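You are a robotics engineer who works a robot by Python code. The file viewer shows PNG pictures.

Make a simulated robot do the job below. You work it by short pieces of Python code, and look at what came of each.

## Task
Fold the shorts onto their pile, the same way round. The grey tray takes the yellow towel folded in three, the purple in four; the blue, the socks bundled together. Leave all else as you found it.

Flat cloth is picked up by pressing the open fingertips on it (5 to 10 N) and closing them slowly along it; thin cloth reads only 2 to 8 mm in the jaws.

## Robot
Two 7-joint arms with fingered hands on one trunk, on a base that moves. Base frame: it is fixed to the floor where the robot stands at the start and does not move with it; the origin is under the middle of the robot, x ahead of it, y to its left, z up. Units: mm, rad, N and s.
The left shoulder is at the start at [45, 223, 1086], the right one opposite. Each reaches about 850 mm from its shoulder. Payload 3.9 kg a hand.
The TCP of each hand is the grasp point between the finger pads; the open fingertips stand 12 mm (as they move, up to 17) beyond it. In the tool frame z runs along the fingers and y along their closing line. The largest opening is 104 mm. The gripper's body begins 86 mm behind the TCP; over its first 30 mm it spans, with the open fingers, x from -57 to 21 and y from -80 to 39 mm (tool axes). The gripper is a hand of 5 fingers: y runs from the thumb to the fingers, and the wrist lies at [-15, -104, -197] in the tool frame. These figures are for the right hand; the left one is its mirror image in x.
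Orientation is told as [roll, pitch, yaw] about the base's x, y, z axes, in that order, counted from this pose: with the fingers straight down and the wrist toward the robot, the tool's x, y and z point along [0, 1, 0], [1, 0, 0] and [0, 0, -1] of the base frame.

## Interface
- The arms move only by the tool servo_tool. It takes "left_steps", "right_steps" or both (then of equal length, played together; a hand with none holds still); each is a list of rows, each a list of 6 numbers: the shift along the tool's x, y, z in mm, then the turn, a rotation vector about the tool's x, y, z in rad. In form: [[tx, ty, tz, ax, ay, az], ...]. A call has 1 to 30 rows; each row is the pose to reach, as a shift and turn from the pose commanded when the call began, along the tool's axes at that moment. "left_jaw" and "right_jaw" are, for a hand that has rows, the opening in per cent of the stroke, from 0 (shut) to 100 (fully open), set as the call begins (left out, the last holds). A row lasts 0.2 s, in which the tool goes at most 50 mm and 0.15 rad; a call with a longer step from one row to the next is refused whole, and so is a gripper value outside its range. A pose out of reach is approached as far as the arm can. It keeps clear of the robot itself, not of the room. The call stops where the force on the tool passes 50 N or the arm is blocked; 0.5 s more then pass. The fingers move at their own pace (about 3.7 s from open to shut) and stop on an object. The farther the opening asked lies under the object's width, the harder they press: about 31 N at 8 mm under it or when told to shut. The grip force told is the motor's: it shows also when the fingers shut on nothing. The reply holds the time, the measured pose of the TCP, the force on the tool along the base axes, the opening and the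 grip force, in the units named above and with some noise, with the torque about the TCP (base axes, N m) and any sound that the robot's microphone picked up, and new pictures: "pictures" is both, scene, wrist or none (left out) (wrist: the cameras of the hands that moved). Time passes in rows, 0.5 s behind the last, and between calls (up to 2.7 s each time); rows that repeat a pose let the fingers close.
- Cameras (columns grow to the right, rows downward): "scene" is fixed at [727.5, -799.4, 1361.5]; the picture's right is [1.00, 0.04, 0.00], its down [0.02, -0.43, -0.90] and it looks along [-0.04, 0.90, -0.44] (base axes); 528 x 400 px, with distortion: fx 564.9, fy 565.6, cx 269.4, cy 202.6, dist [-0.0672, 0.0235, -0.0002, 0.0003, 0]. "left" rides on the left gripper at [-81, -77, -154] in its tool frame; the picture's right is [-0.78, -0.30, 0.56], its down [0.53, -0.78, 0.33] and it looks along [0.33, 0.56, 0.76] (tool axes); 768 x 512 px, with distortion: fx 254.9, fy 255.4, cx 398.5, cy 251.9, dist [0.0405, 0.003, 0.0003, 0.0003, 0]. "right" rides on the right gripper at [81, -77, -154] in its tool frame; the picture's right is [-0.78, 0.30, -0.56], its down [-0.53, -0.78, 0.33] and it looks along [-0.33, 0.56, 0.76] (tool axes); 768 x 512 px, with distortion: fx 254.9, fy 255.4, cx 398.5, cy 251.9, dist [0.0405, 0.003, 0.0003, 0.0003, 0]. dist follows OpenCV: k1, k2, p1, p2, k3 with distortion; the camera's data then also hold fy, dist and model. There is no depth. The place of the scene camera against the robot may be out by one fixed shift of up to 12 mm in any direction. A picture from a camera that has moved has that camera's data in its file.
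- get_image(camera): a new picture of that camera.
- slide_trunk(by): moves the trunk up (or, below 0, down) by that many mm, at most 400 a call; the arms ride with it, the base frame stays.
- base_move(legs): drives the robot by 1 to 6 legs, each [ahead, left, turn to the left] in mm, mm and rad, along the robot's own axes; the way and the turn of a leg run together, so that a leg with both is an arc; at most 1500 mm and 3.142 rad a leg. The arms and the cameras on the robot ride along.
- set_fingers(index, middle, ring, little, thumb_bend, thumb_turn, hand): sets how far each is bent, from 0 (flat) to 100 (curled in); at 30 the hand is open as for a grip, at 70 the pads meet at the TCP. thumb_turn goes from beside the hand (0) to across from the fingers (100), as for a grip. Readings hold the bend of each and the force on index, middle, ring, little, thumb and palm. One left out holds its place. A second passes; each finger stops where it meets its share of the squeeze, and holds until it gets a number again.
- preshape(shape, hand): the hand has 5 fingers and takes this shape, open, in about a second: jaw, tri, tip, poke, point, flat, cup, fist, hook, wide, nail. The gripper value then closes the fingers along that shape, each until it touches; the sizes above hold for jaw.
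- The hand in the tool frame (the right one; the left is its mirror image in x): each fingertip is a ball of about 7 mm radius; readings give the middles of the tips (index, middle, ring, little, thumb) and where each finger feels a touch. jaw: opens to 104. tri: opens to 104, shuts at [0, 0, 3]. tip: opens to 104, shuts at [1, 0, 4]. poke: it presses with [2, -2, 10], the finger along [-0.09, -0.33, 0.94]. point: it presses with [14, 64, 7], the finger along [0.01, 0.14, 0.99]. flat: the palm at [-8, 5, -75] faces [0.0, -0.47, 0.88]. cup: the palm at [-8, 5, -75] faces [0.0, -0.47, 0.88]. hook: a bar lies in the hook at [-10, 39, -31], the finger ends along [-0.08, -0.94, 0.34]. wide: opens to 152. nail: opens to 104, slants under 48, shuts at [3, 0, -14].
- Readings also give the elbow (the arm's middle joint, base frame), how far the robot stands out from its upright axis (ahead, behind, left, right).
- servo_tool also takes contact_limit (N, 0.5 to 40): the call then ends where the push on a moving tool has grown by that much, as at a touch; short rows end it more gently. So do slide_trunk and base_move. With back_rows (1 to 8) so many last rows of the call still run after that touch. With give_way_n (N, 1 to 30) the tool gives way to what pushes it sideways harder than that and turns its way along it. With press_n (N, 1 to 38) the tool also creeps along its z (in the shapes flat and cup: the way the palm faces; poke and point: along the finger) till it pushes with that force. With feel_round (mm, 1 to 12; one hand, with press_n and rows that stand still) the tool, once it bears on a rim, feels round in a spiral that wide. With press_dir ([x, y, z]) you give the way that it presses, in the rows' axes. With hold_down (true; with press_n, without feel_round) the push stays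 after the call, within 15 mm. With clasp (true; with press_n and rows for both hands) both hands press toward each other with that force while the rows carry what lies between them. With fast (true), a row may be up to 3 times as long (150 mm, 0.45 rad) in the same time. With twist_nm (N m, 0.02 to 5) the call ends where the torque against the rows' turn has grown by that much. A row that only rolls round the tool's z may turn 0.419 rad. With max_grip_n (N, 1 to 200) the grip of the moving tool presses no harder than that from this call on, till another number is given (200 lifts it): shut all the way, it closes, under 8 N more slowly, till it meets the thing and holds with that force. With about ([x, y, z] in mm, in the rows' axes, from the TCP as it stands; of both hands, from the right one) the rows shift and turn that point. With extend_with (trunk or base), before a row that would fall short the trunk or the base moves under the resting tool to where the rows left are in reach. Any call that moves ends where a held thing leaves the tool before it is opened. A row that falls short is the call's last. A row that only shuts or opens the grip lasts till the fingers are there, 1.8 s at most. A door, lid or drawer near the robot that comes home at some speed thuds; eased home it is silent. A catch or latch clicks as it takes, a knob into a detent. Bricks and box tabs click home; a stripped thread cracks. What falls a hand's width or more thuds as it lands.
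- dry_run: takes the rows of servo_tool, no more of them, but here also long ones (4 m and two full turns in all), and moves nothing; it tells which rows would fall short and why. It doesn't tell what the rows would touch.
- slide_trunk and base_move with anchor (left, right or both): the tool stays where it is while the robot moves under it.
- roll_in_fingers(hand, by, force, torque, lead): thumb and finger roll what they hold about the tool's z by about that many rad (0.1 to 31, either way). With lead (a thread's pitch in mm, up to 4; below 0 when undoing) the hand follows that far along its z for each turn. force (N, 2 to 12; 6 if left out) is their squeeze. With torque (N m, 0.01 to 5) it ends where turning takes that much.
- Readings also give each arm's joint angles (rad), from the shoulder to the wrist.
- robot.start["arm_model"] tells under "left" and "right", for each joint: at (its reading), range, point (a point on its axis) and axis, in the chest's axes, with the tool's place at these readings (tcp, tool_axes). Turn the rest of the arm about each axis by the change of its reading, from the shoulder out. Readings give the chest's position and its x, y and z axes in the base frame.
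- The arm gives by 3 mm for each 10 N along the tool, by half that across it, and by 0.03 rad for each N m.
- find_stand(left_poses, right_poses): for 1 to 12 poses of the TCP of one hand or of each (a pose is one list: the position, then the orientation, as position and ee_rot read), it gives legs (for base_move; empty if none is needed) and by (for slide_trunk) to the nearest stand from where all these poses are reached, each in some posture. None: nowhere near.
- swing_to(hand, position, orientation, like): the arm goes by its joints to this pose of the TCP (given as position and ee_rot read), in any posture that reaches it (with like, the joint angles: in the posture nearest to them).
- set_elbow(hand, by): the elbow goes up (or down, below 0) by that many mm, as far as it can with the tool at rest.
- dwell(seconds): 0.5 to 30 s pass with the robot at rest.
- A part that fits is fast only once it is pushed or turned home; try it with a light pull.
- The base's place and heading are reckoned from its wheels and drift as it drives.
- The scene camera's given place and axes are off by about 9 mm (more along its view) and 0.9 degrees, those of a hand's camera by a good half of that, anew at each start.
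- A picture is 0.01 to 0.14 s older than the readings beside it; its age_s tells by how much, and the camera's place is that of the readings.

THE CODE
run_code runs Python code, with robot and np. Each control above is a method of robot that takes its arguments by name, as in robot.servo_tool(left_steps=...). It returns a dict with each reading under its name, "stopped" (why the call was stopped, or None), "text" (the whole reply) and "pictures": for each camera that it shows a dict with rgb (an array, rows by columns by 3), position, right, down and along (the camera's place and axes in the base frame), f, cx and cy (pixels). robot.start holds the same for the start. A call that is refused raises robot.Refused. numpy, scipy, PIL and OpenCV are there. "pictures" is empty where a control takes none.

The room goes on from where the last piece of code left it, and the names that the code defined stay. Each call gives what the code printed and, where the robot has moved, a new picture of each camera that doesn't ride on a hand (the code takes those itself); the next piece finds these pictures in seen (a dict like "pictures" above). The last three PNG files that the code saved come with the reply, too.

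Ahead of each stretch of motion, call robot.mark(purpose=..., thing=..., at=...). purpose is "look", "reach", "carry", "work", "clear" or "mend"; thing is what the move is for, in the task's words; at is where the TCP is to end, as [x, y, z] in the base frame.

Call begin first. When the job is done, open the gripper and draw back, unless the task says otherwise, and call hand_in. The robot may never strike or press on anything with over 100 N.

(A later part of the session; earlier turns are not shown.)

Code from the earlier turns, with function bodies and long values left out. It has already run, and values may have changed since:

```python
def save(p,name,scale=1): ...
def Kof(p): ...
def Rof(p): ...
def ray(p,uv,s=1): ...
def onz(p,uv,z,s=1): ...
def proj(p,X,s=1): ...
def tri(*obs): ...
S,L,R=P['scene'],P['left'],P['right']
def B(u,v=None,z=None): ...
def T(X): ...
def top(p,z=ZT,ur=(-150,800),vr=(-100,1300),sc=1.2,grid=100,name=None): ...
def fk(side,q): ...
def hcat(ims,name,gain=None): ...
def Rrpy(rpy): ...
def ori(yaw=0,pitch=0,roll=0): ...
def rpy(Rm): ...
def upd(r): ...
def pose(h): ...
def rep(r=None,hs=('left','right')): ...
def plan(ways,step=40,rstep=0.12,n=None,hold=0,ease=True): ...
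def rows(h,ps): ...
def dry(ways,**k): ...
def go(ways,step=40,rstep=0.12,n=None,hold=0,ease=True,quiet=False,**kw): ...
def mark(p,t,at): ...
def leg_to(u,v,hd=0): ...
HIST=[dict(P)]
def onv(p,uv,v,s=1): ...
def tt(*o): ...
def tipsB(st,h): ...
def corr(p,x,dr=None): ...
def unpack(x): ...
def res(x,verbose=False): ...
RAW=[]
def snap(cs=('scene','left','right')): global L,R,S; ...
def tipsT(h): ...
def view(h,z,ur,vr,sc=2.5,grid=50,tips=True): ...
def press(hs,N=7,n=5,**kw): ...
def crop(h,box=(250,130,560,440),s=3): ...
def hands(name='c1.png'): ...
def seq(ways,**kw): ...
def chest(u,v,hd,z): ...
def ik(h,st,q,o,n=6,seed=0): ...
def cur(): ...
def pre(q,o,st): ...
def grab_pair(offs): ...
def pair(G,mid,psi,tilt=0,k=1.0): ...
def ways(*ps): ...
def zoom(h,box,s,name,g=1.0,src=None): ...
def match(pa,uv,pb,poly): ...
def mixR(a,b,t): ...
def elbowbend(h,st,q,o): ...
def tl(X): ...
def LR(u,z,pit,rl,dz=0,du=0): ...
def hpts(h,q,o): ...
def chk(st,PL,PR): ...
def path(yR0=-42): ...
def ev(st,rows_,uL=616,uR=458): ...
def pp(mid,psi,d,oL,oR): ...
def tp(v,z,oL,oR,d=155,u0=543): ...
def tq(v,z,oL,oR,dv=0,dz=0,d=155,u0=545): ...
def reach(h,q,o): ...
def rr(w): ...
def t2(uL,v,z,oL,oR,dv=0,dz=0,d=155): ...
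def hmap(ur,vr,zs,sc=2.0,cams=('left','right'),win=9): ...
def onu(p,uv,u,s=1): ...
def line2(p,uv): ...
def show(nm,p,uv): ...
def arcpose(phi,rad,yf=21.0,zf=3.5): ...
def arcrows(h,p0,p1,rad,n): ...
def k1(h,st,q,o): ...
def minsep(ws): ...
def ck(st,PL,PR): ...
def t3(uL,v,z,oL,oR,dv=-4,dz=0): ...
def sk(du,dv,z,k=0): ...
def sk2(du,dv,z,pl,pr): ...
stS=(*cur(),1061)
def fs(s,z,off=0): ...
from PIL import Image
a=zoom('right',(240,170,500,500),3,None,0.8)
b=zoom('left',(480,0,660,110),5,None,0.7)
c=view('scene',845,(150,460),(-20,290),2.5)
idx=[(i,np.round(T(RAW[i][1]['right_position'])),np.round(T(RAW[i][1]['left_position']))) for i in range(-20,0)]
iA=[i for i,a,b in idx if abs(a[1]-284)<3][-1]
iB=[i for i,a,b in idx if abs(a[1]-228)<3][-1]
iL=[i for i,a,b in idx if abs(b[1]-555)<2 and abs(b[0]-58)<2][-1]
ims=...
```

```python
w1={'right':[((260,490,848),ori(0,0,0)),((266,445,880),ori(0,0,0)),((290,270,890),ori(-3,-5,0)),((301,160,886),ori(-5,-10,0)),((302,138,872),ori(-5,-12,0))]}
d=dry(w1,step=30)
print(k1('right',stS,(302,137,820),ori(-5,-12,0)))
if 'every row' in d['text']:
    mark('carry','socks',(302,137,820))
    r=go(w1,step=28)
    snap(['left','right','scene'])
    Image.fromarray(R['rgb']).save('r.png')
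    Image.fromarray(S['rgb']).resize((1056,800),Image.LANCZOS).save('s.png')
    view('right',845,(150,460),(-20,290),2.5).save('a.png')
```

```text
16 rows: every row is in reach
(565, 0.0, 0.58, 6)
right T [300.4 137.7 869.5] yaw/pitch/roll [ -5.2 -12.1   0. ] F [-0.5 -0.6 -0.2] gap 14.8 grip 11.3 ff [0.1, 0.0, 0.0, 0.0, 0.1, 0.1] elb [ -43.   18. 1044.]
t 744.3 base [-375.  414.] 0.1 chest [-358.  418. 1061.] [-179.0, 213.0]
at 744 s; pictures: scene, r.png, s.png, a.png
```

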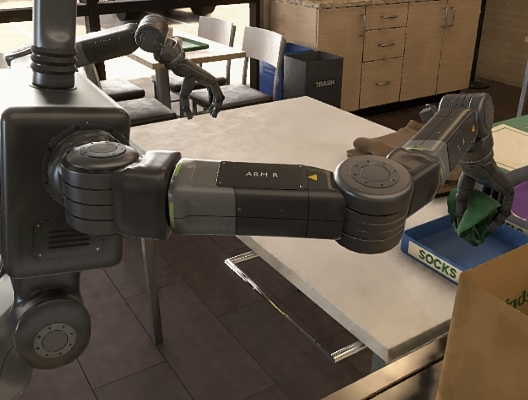

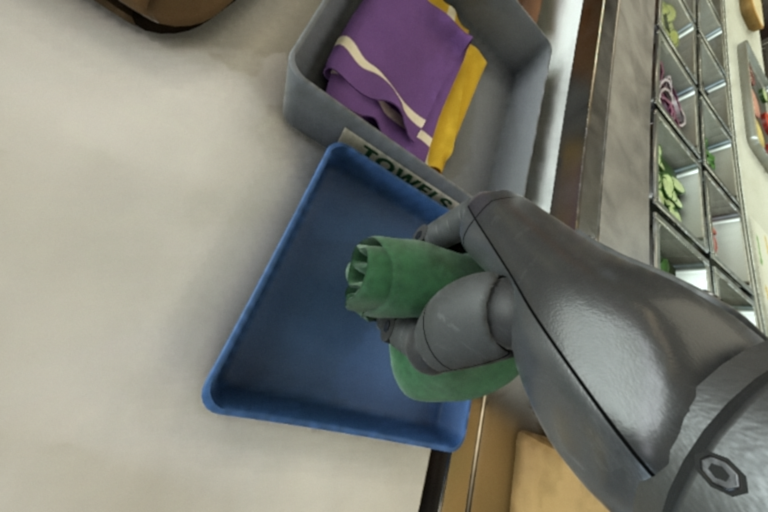

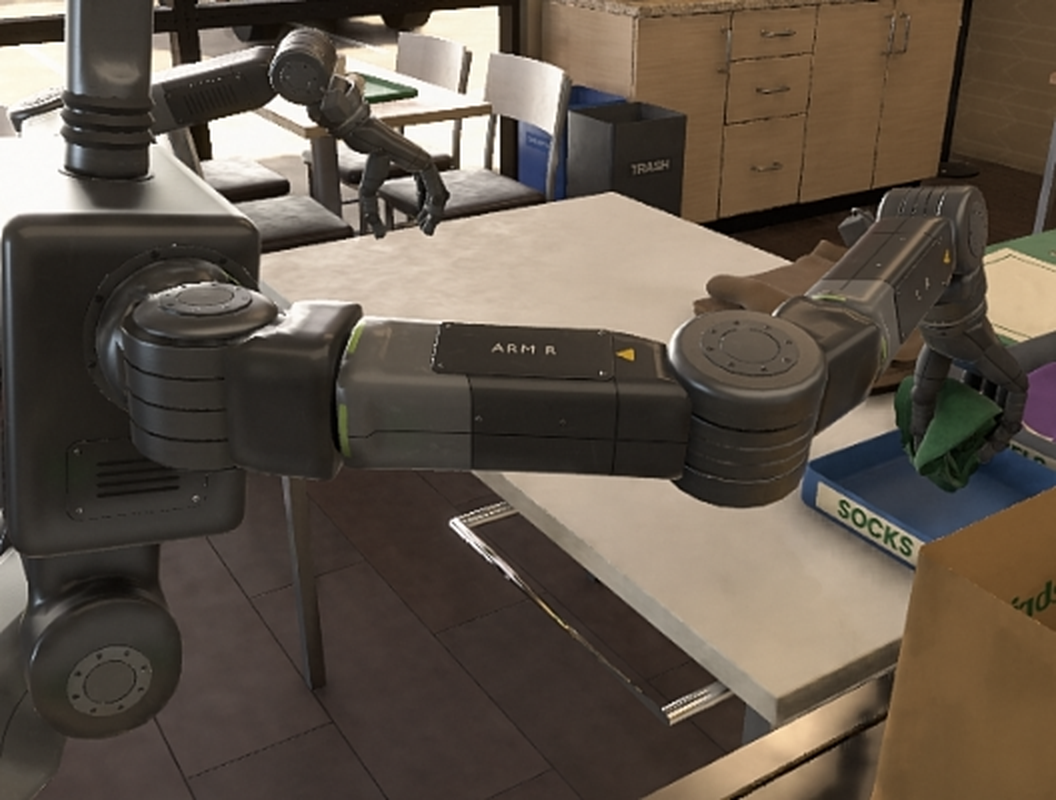

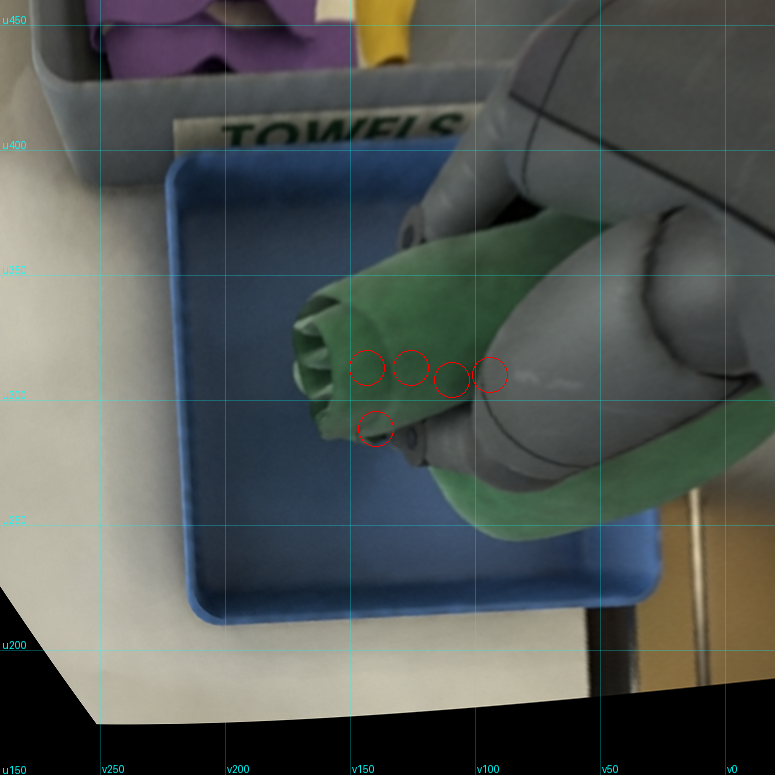

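```python
r=go({'right':[((301,139,838),ori(-4,-12,0))]},step=14)
r=go({'right':[((301,139,820),ori(-4,-12,0))]},step=6,contact_limit=3)
snap(['left','right','scene'])
a=zoom('right',(200,120,540,480),2,None,0.8);b=zoom('scene',(390,150,528,300),5,None,0.7)
hcat([a,b],'b.png')
print(tipsT('right'))
```

```text
right T [301.2 138.7 837.9] yaw/pitch/roll [ -4.2 -12.1  -0.1] F [-0.6 -0.4 -0.1] gap 14.4 grip 12.1 ff [0.1, 0.1, 0.0, 0.0, 0.0, 0.0] elb [ -44.   19. 1032.]
t 745.8 base [-375.  414.] 0.1 chest [-359.  418. 1062.] [-179.0, 213.0]
right T [301.4 138.9 820.4] yaw/pitch/roll [ -3.7 -11.9   0.3] F [-0.6 -0.9  2. ] gap 14.4 grip 11.8 ff [0.0, 0.1, 0.0, 0.0, 0.0, 0.1] elb [ -46.   18. 1023.]
t 747.1 base [-375.  414.] 0.1 chest [-359.  418. 1062.] [-179.0, 213.0]
[[313.872 144.665 813.792]
 [312.185 126.63  815.239]
 [309.821 110.543 816.762]
 [311.958  95.306 829.619]
 [289.363 140.434 821.728]]
at 747 s; pictures: scene, b.png
```

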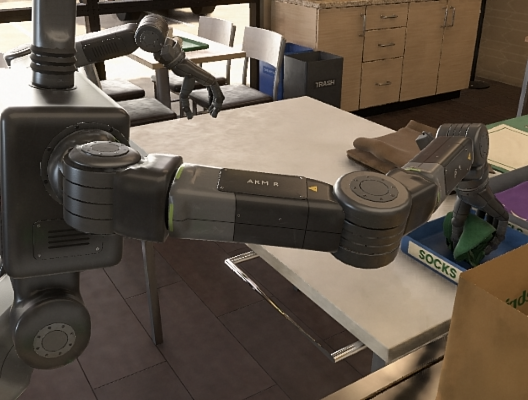

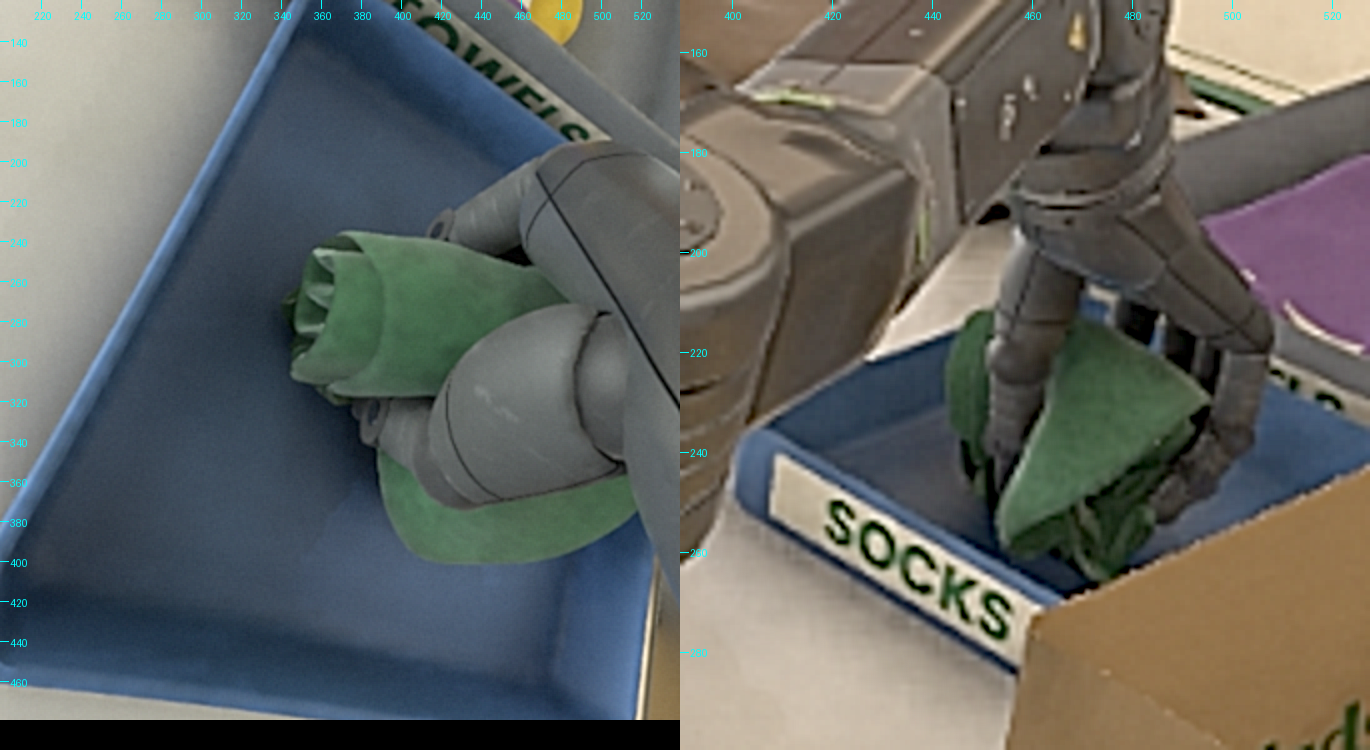

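```python
mark('clear','socks',(300,150,915))
r=seq({'right':[((302,139,823),ori(-4,-11,0),3),((303,139,830),ori(-4,-7,0),8),((303,139,850),ori(-4,-5,0),4),((302,142,890),ori(-4,-4,0),4),((296,160,915),ori(-3,-4,0),3)]},right_jaw=82)
snap(['left','right','scene'])
a=zoom('right',(200,170,540,510),2,None,0.8);b=zoom('scene',(390,150,528,300),5,None,0.7)
hcat([a,b],'b.png')
Image.fromarray(R['rgb']).save('r.png')
view('right',825,(150,460),(-20,290),2.5).save('a.png')
```

```text
right T [295.5 160.4 914.5] yaw/pitch/roll [-3.2 -4.2 -0.2] F [-0.7 -0.8  0. ] gap 124.9 grip 0.0 ff [0.0, 0.0, 0.0, 0.0, 0.1, 0.0] elb [ -54.    2. 1059.]
t 752.1 base [-375.  414.] 0.1 chest [-358.  419. 1061.] [-179.0, 213.0]
at 752 s; pictures: scene, b.png, r.png, a.png
```

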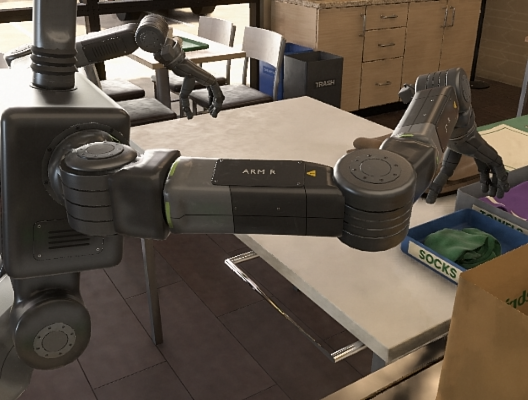

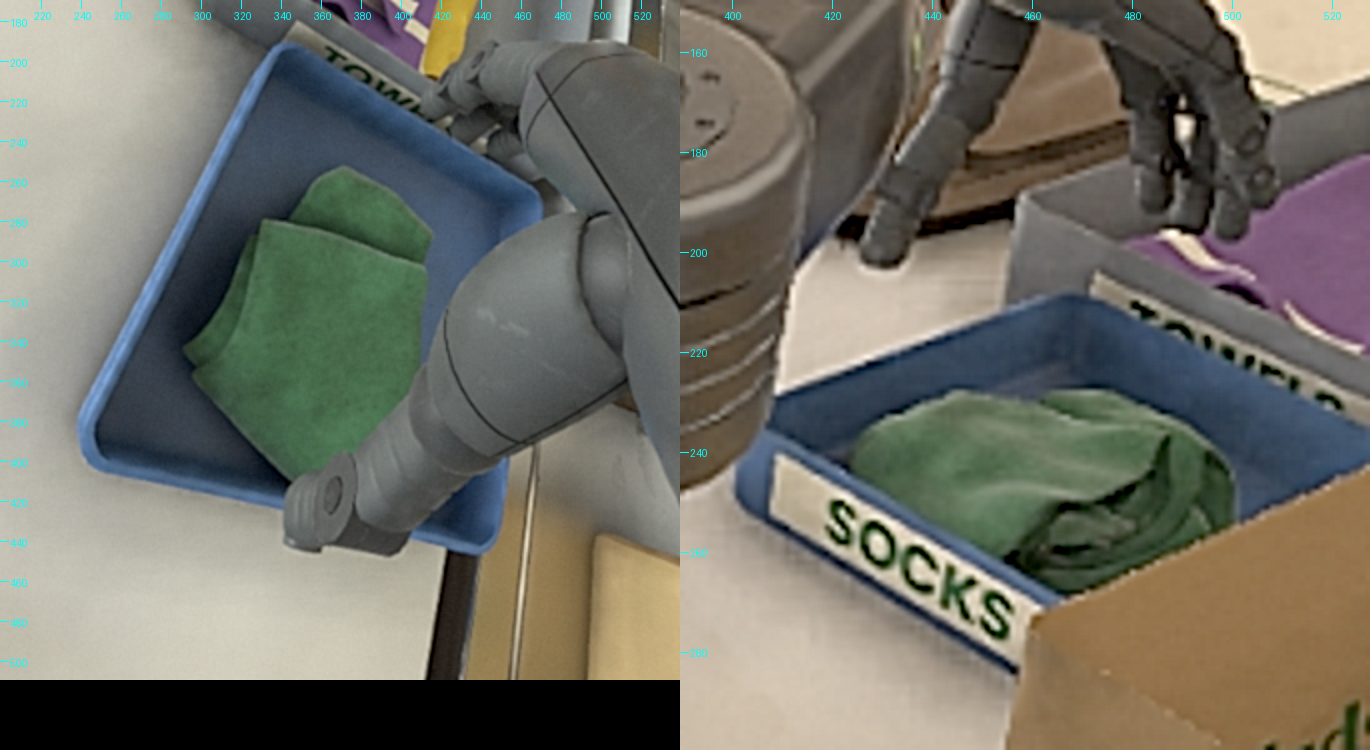

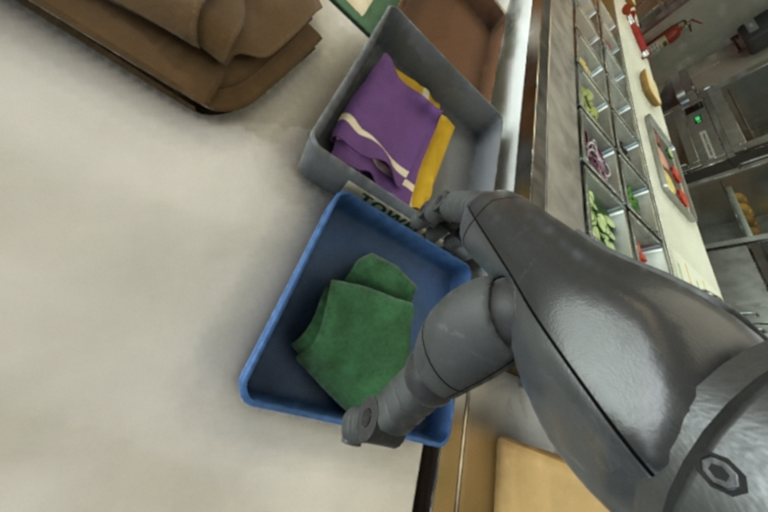

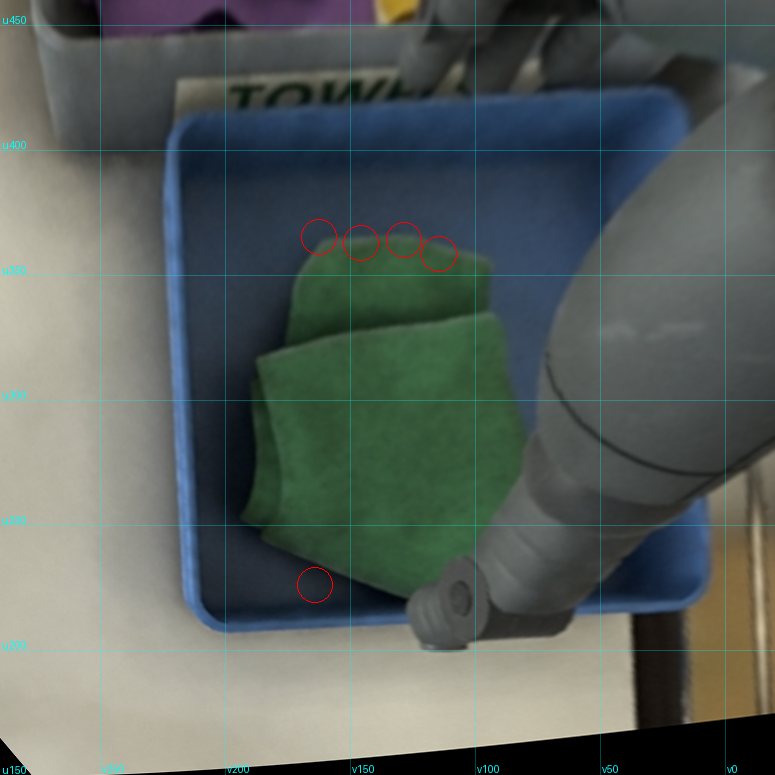

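```python
a=view('right',845,(150,460),(-20,290),2,tips=False);b=top(HIST[-3]['right'],z=845,ur=(150,460),vr=(-20,290),sc=2,grid=50)
c=top(HIST[-3]['right'],z=830,ur=(400,710),vr=(0,310),sc=2,grid=50)
hcat([b,a,c],'a.png',0.8)
zoom('right',(290,0,520,230),4,'b.png',0.8)
zoom('right',(270,0,560,220),4,'c.png',0.8,src=HIST[-3]['right'])
```

```text
at 752 s; pictures: a.png, b.png, c.png
```

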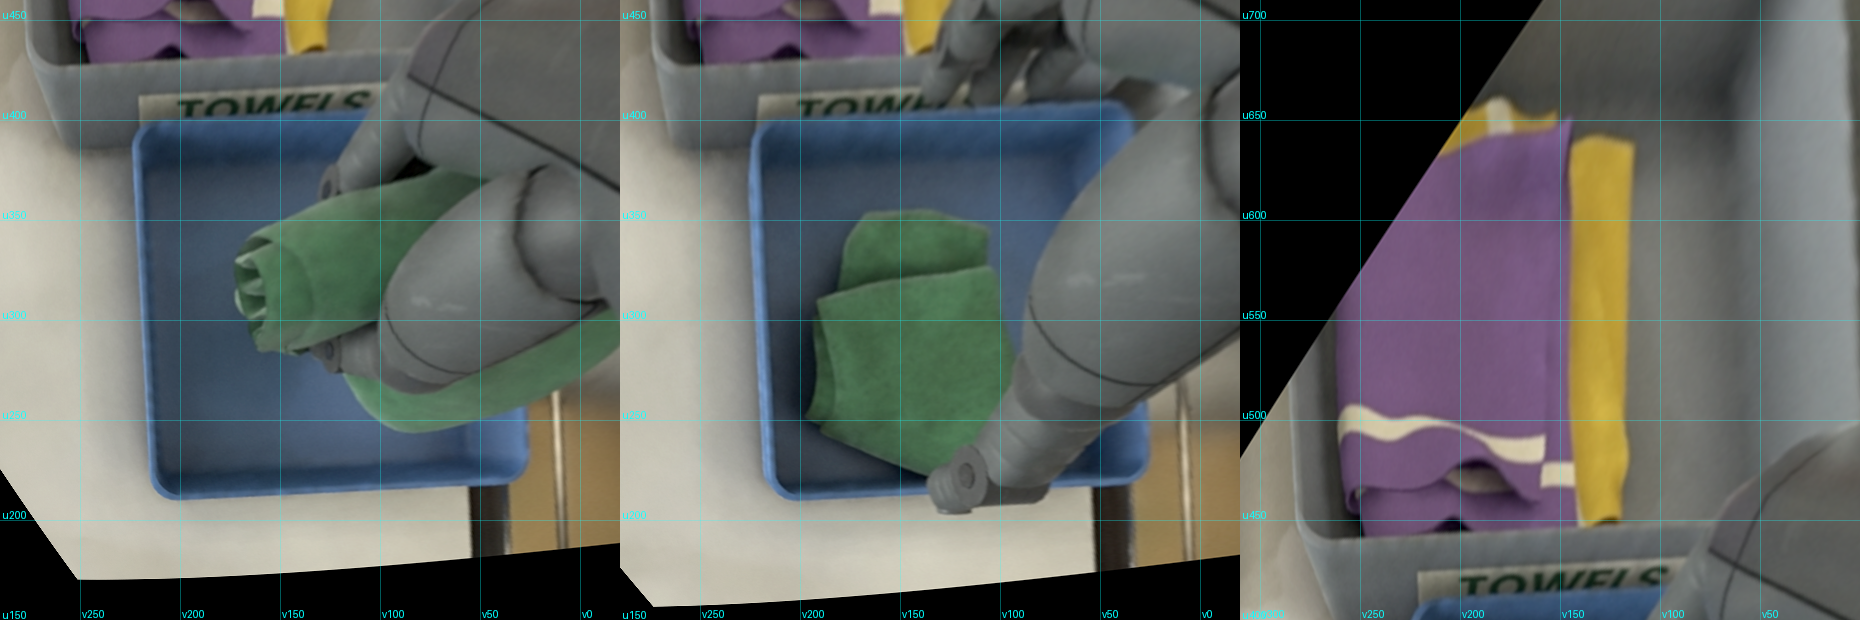

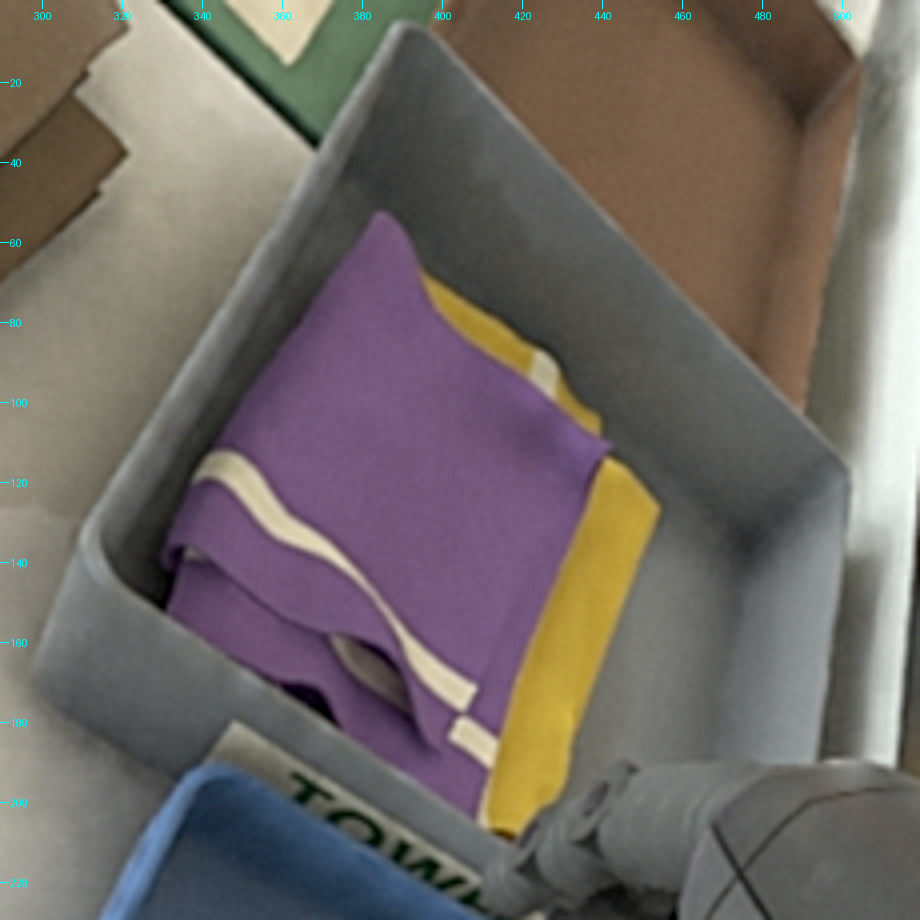

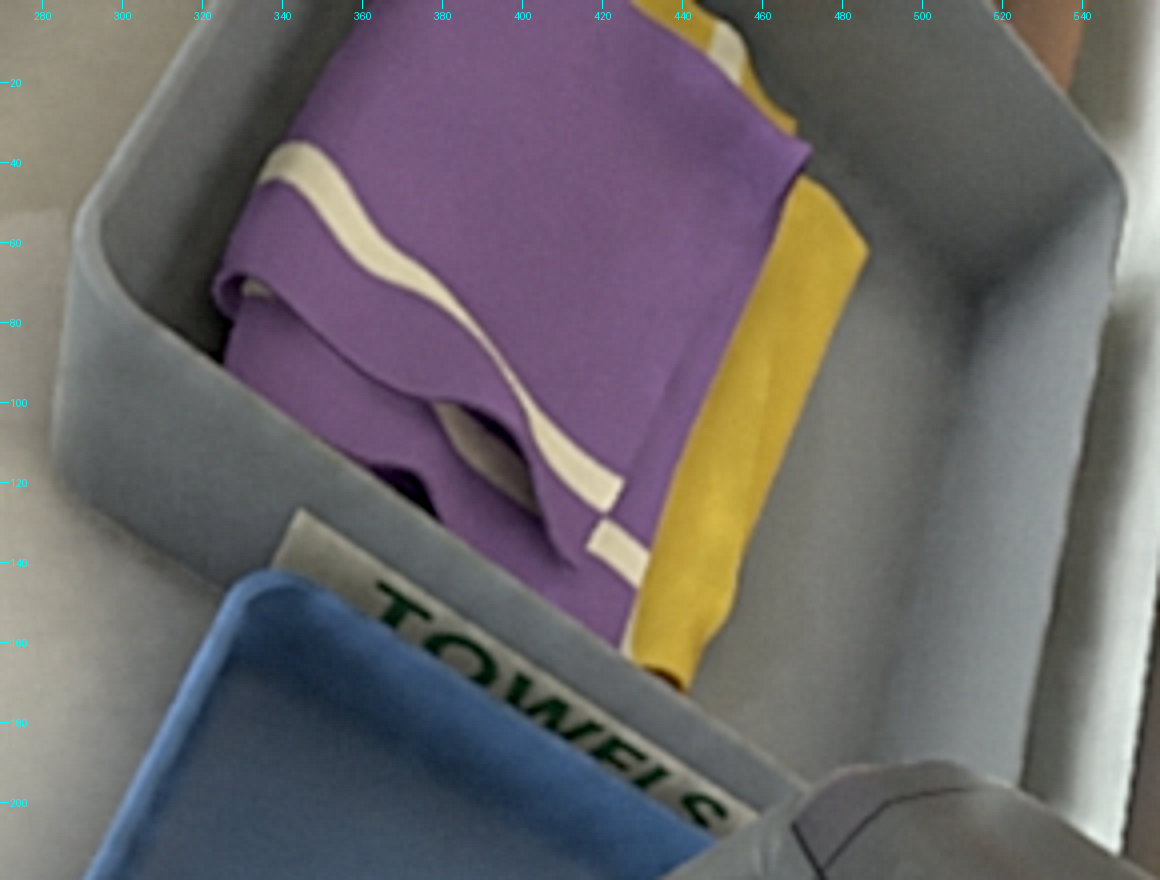

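```python
wa={'left':((62,788,945),ori(-10,0,0)),'right':((262,225,965),ori(-2,-2,0))}
wb={'left':((45,785,975),ori(-6,0,0)),'right':((175,345,1000),ori(0,0,0))}
w1=ways(wa,wb)
print(minsep([wa,wb]))
d=dry(w1,step=35)
if 'every row' in d['text']:
    mark('clear','socks',(175,345,1000))
    r=go(w1,step=28,left_jaw=100)
    snap(['left','right','scene'])
    Image.fromarray(R['rgb']).resize((1536,1024),Image.LANCZOS).save('r.png')
    s0=robot.start['pictures']['scene']['rgb']
    hcat([Image.fromarray(s0).resize((924,700),Image.LANCZOS),Image.fromarray(S['rgb']).resize((924,700),Image.LANCZOS)],'s.png',0.85)
    Image.fromarray(L['rgb']).save('l.png')
```

```text
(319, 353, 527)
9 rows: every row is in reach
left T [ 44.6 784.9 975.3] yaw/pitch/roll [-6.4 -0.1 -0.1] F [0.  0.  0.1] gap 95.4 grip 0.0 ff [0.1, 0.1, 0.1, 0.0, 0.0, 0.0] elb [-293.  968. 1062.]
right T [173.9 344.5 999.6] yaw/pitch/roll [ 0.2  0.1 -0.1] F [-0.5 -0.7  0.1] gap 124.9 grip 0.1 ff [0.0, 0.0, 0.0, 0.1, 0.0, 0.0] elb [ -28.   55. 1108.]
t 754.8 base [-375.  414.] 0.1 chest [-359.  419. 1062.] [-179.0, 213.0]
at 756 s; pictures: scene, r.png, s.png, l.png
```

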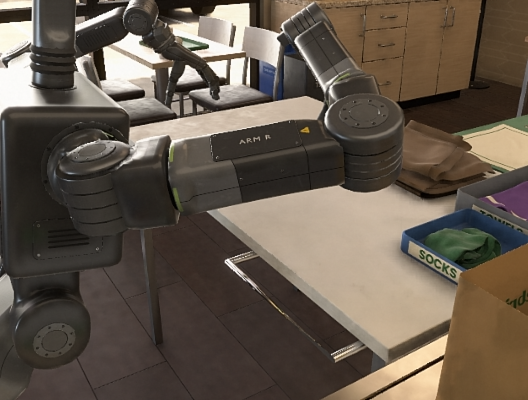

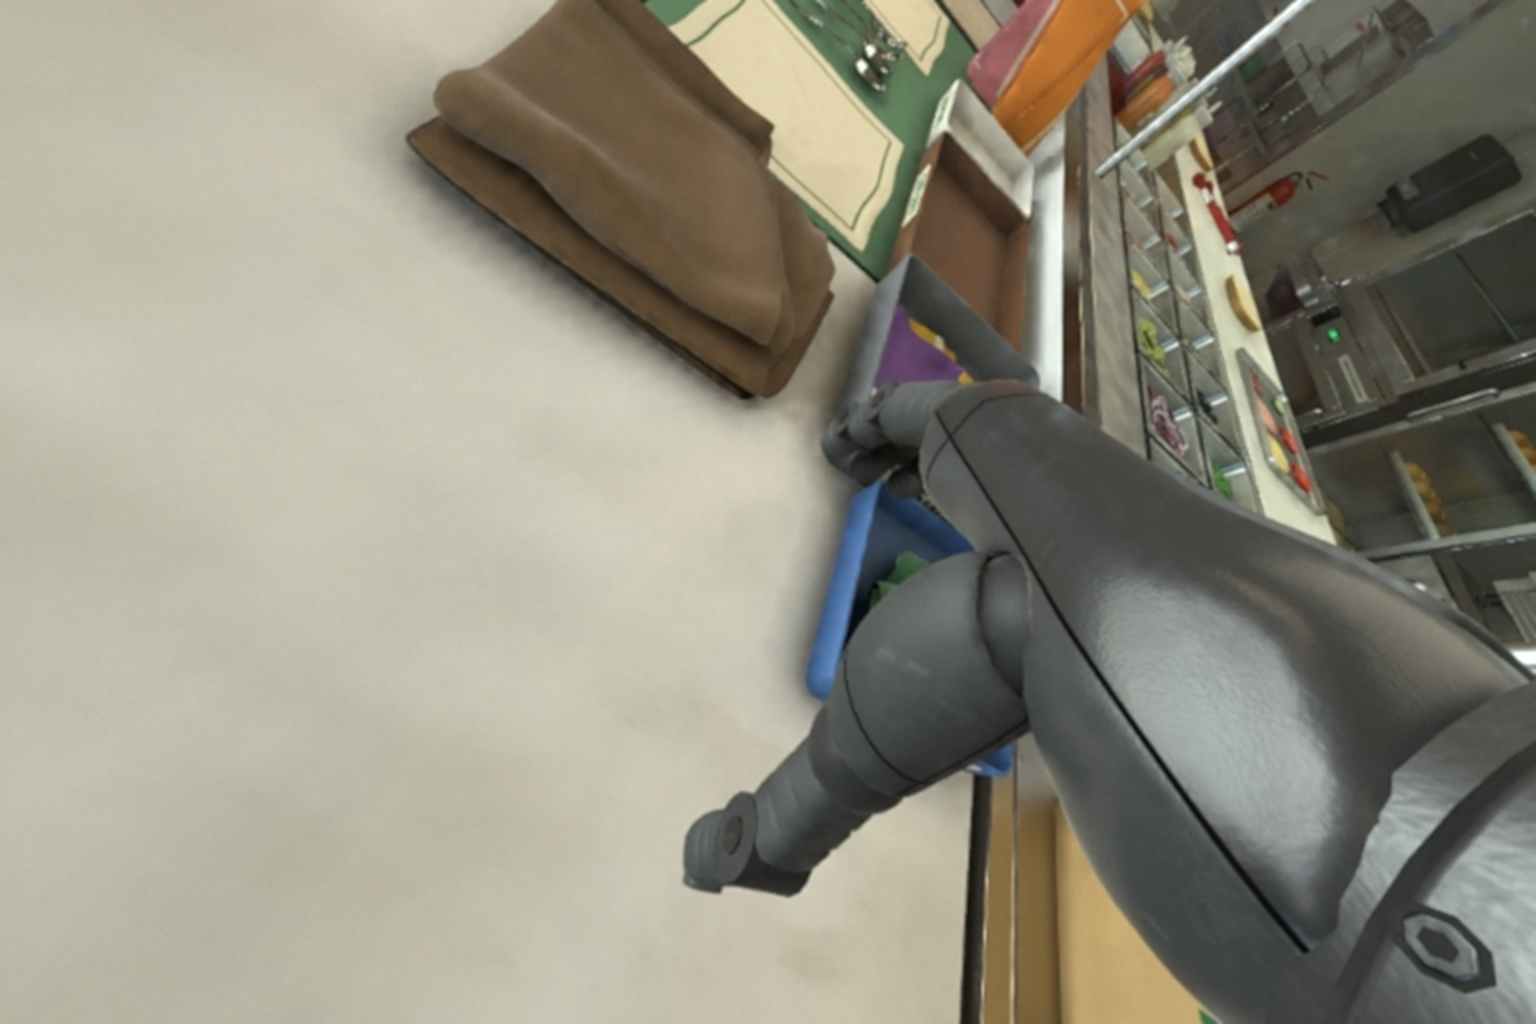

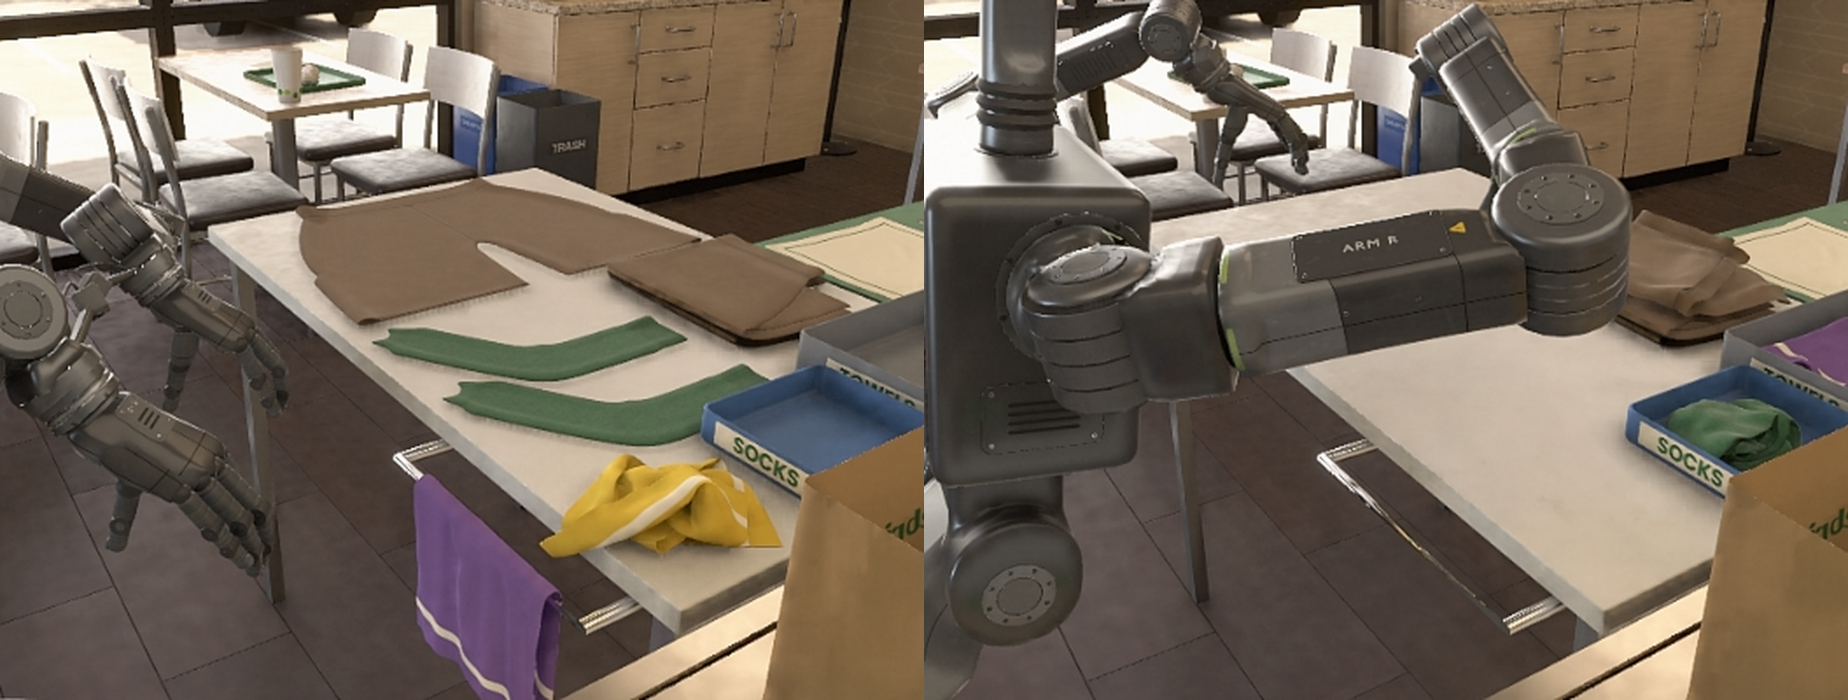

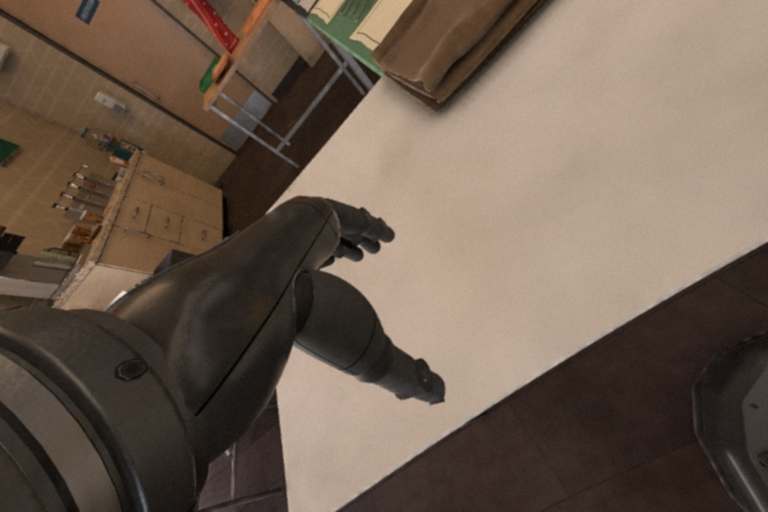

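Request:
hand_in()

```text
Handed in.
```

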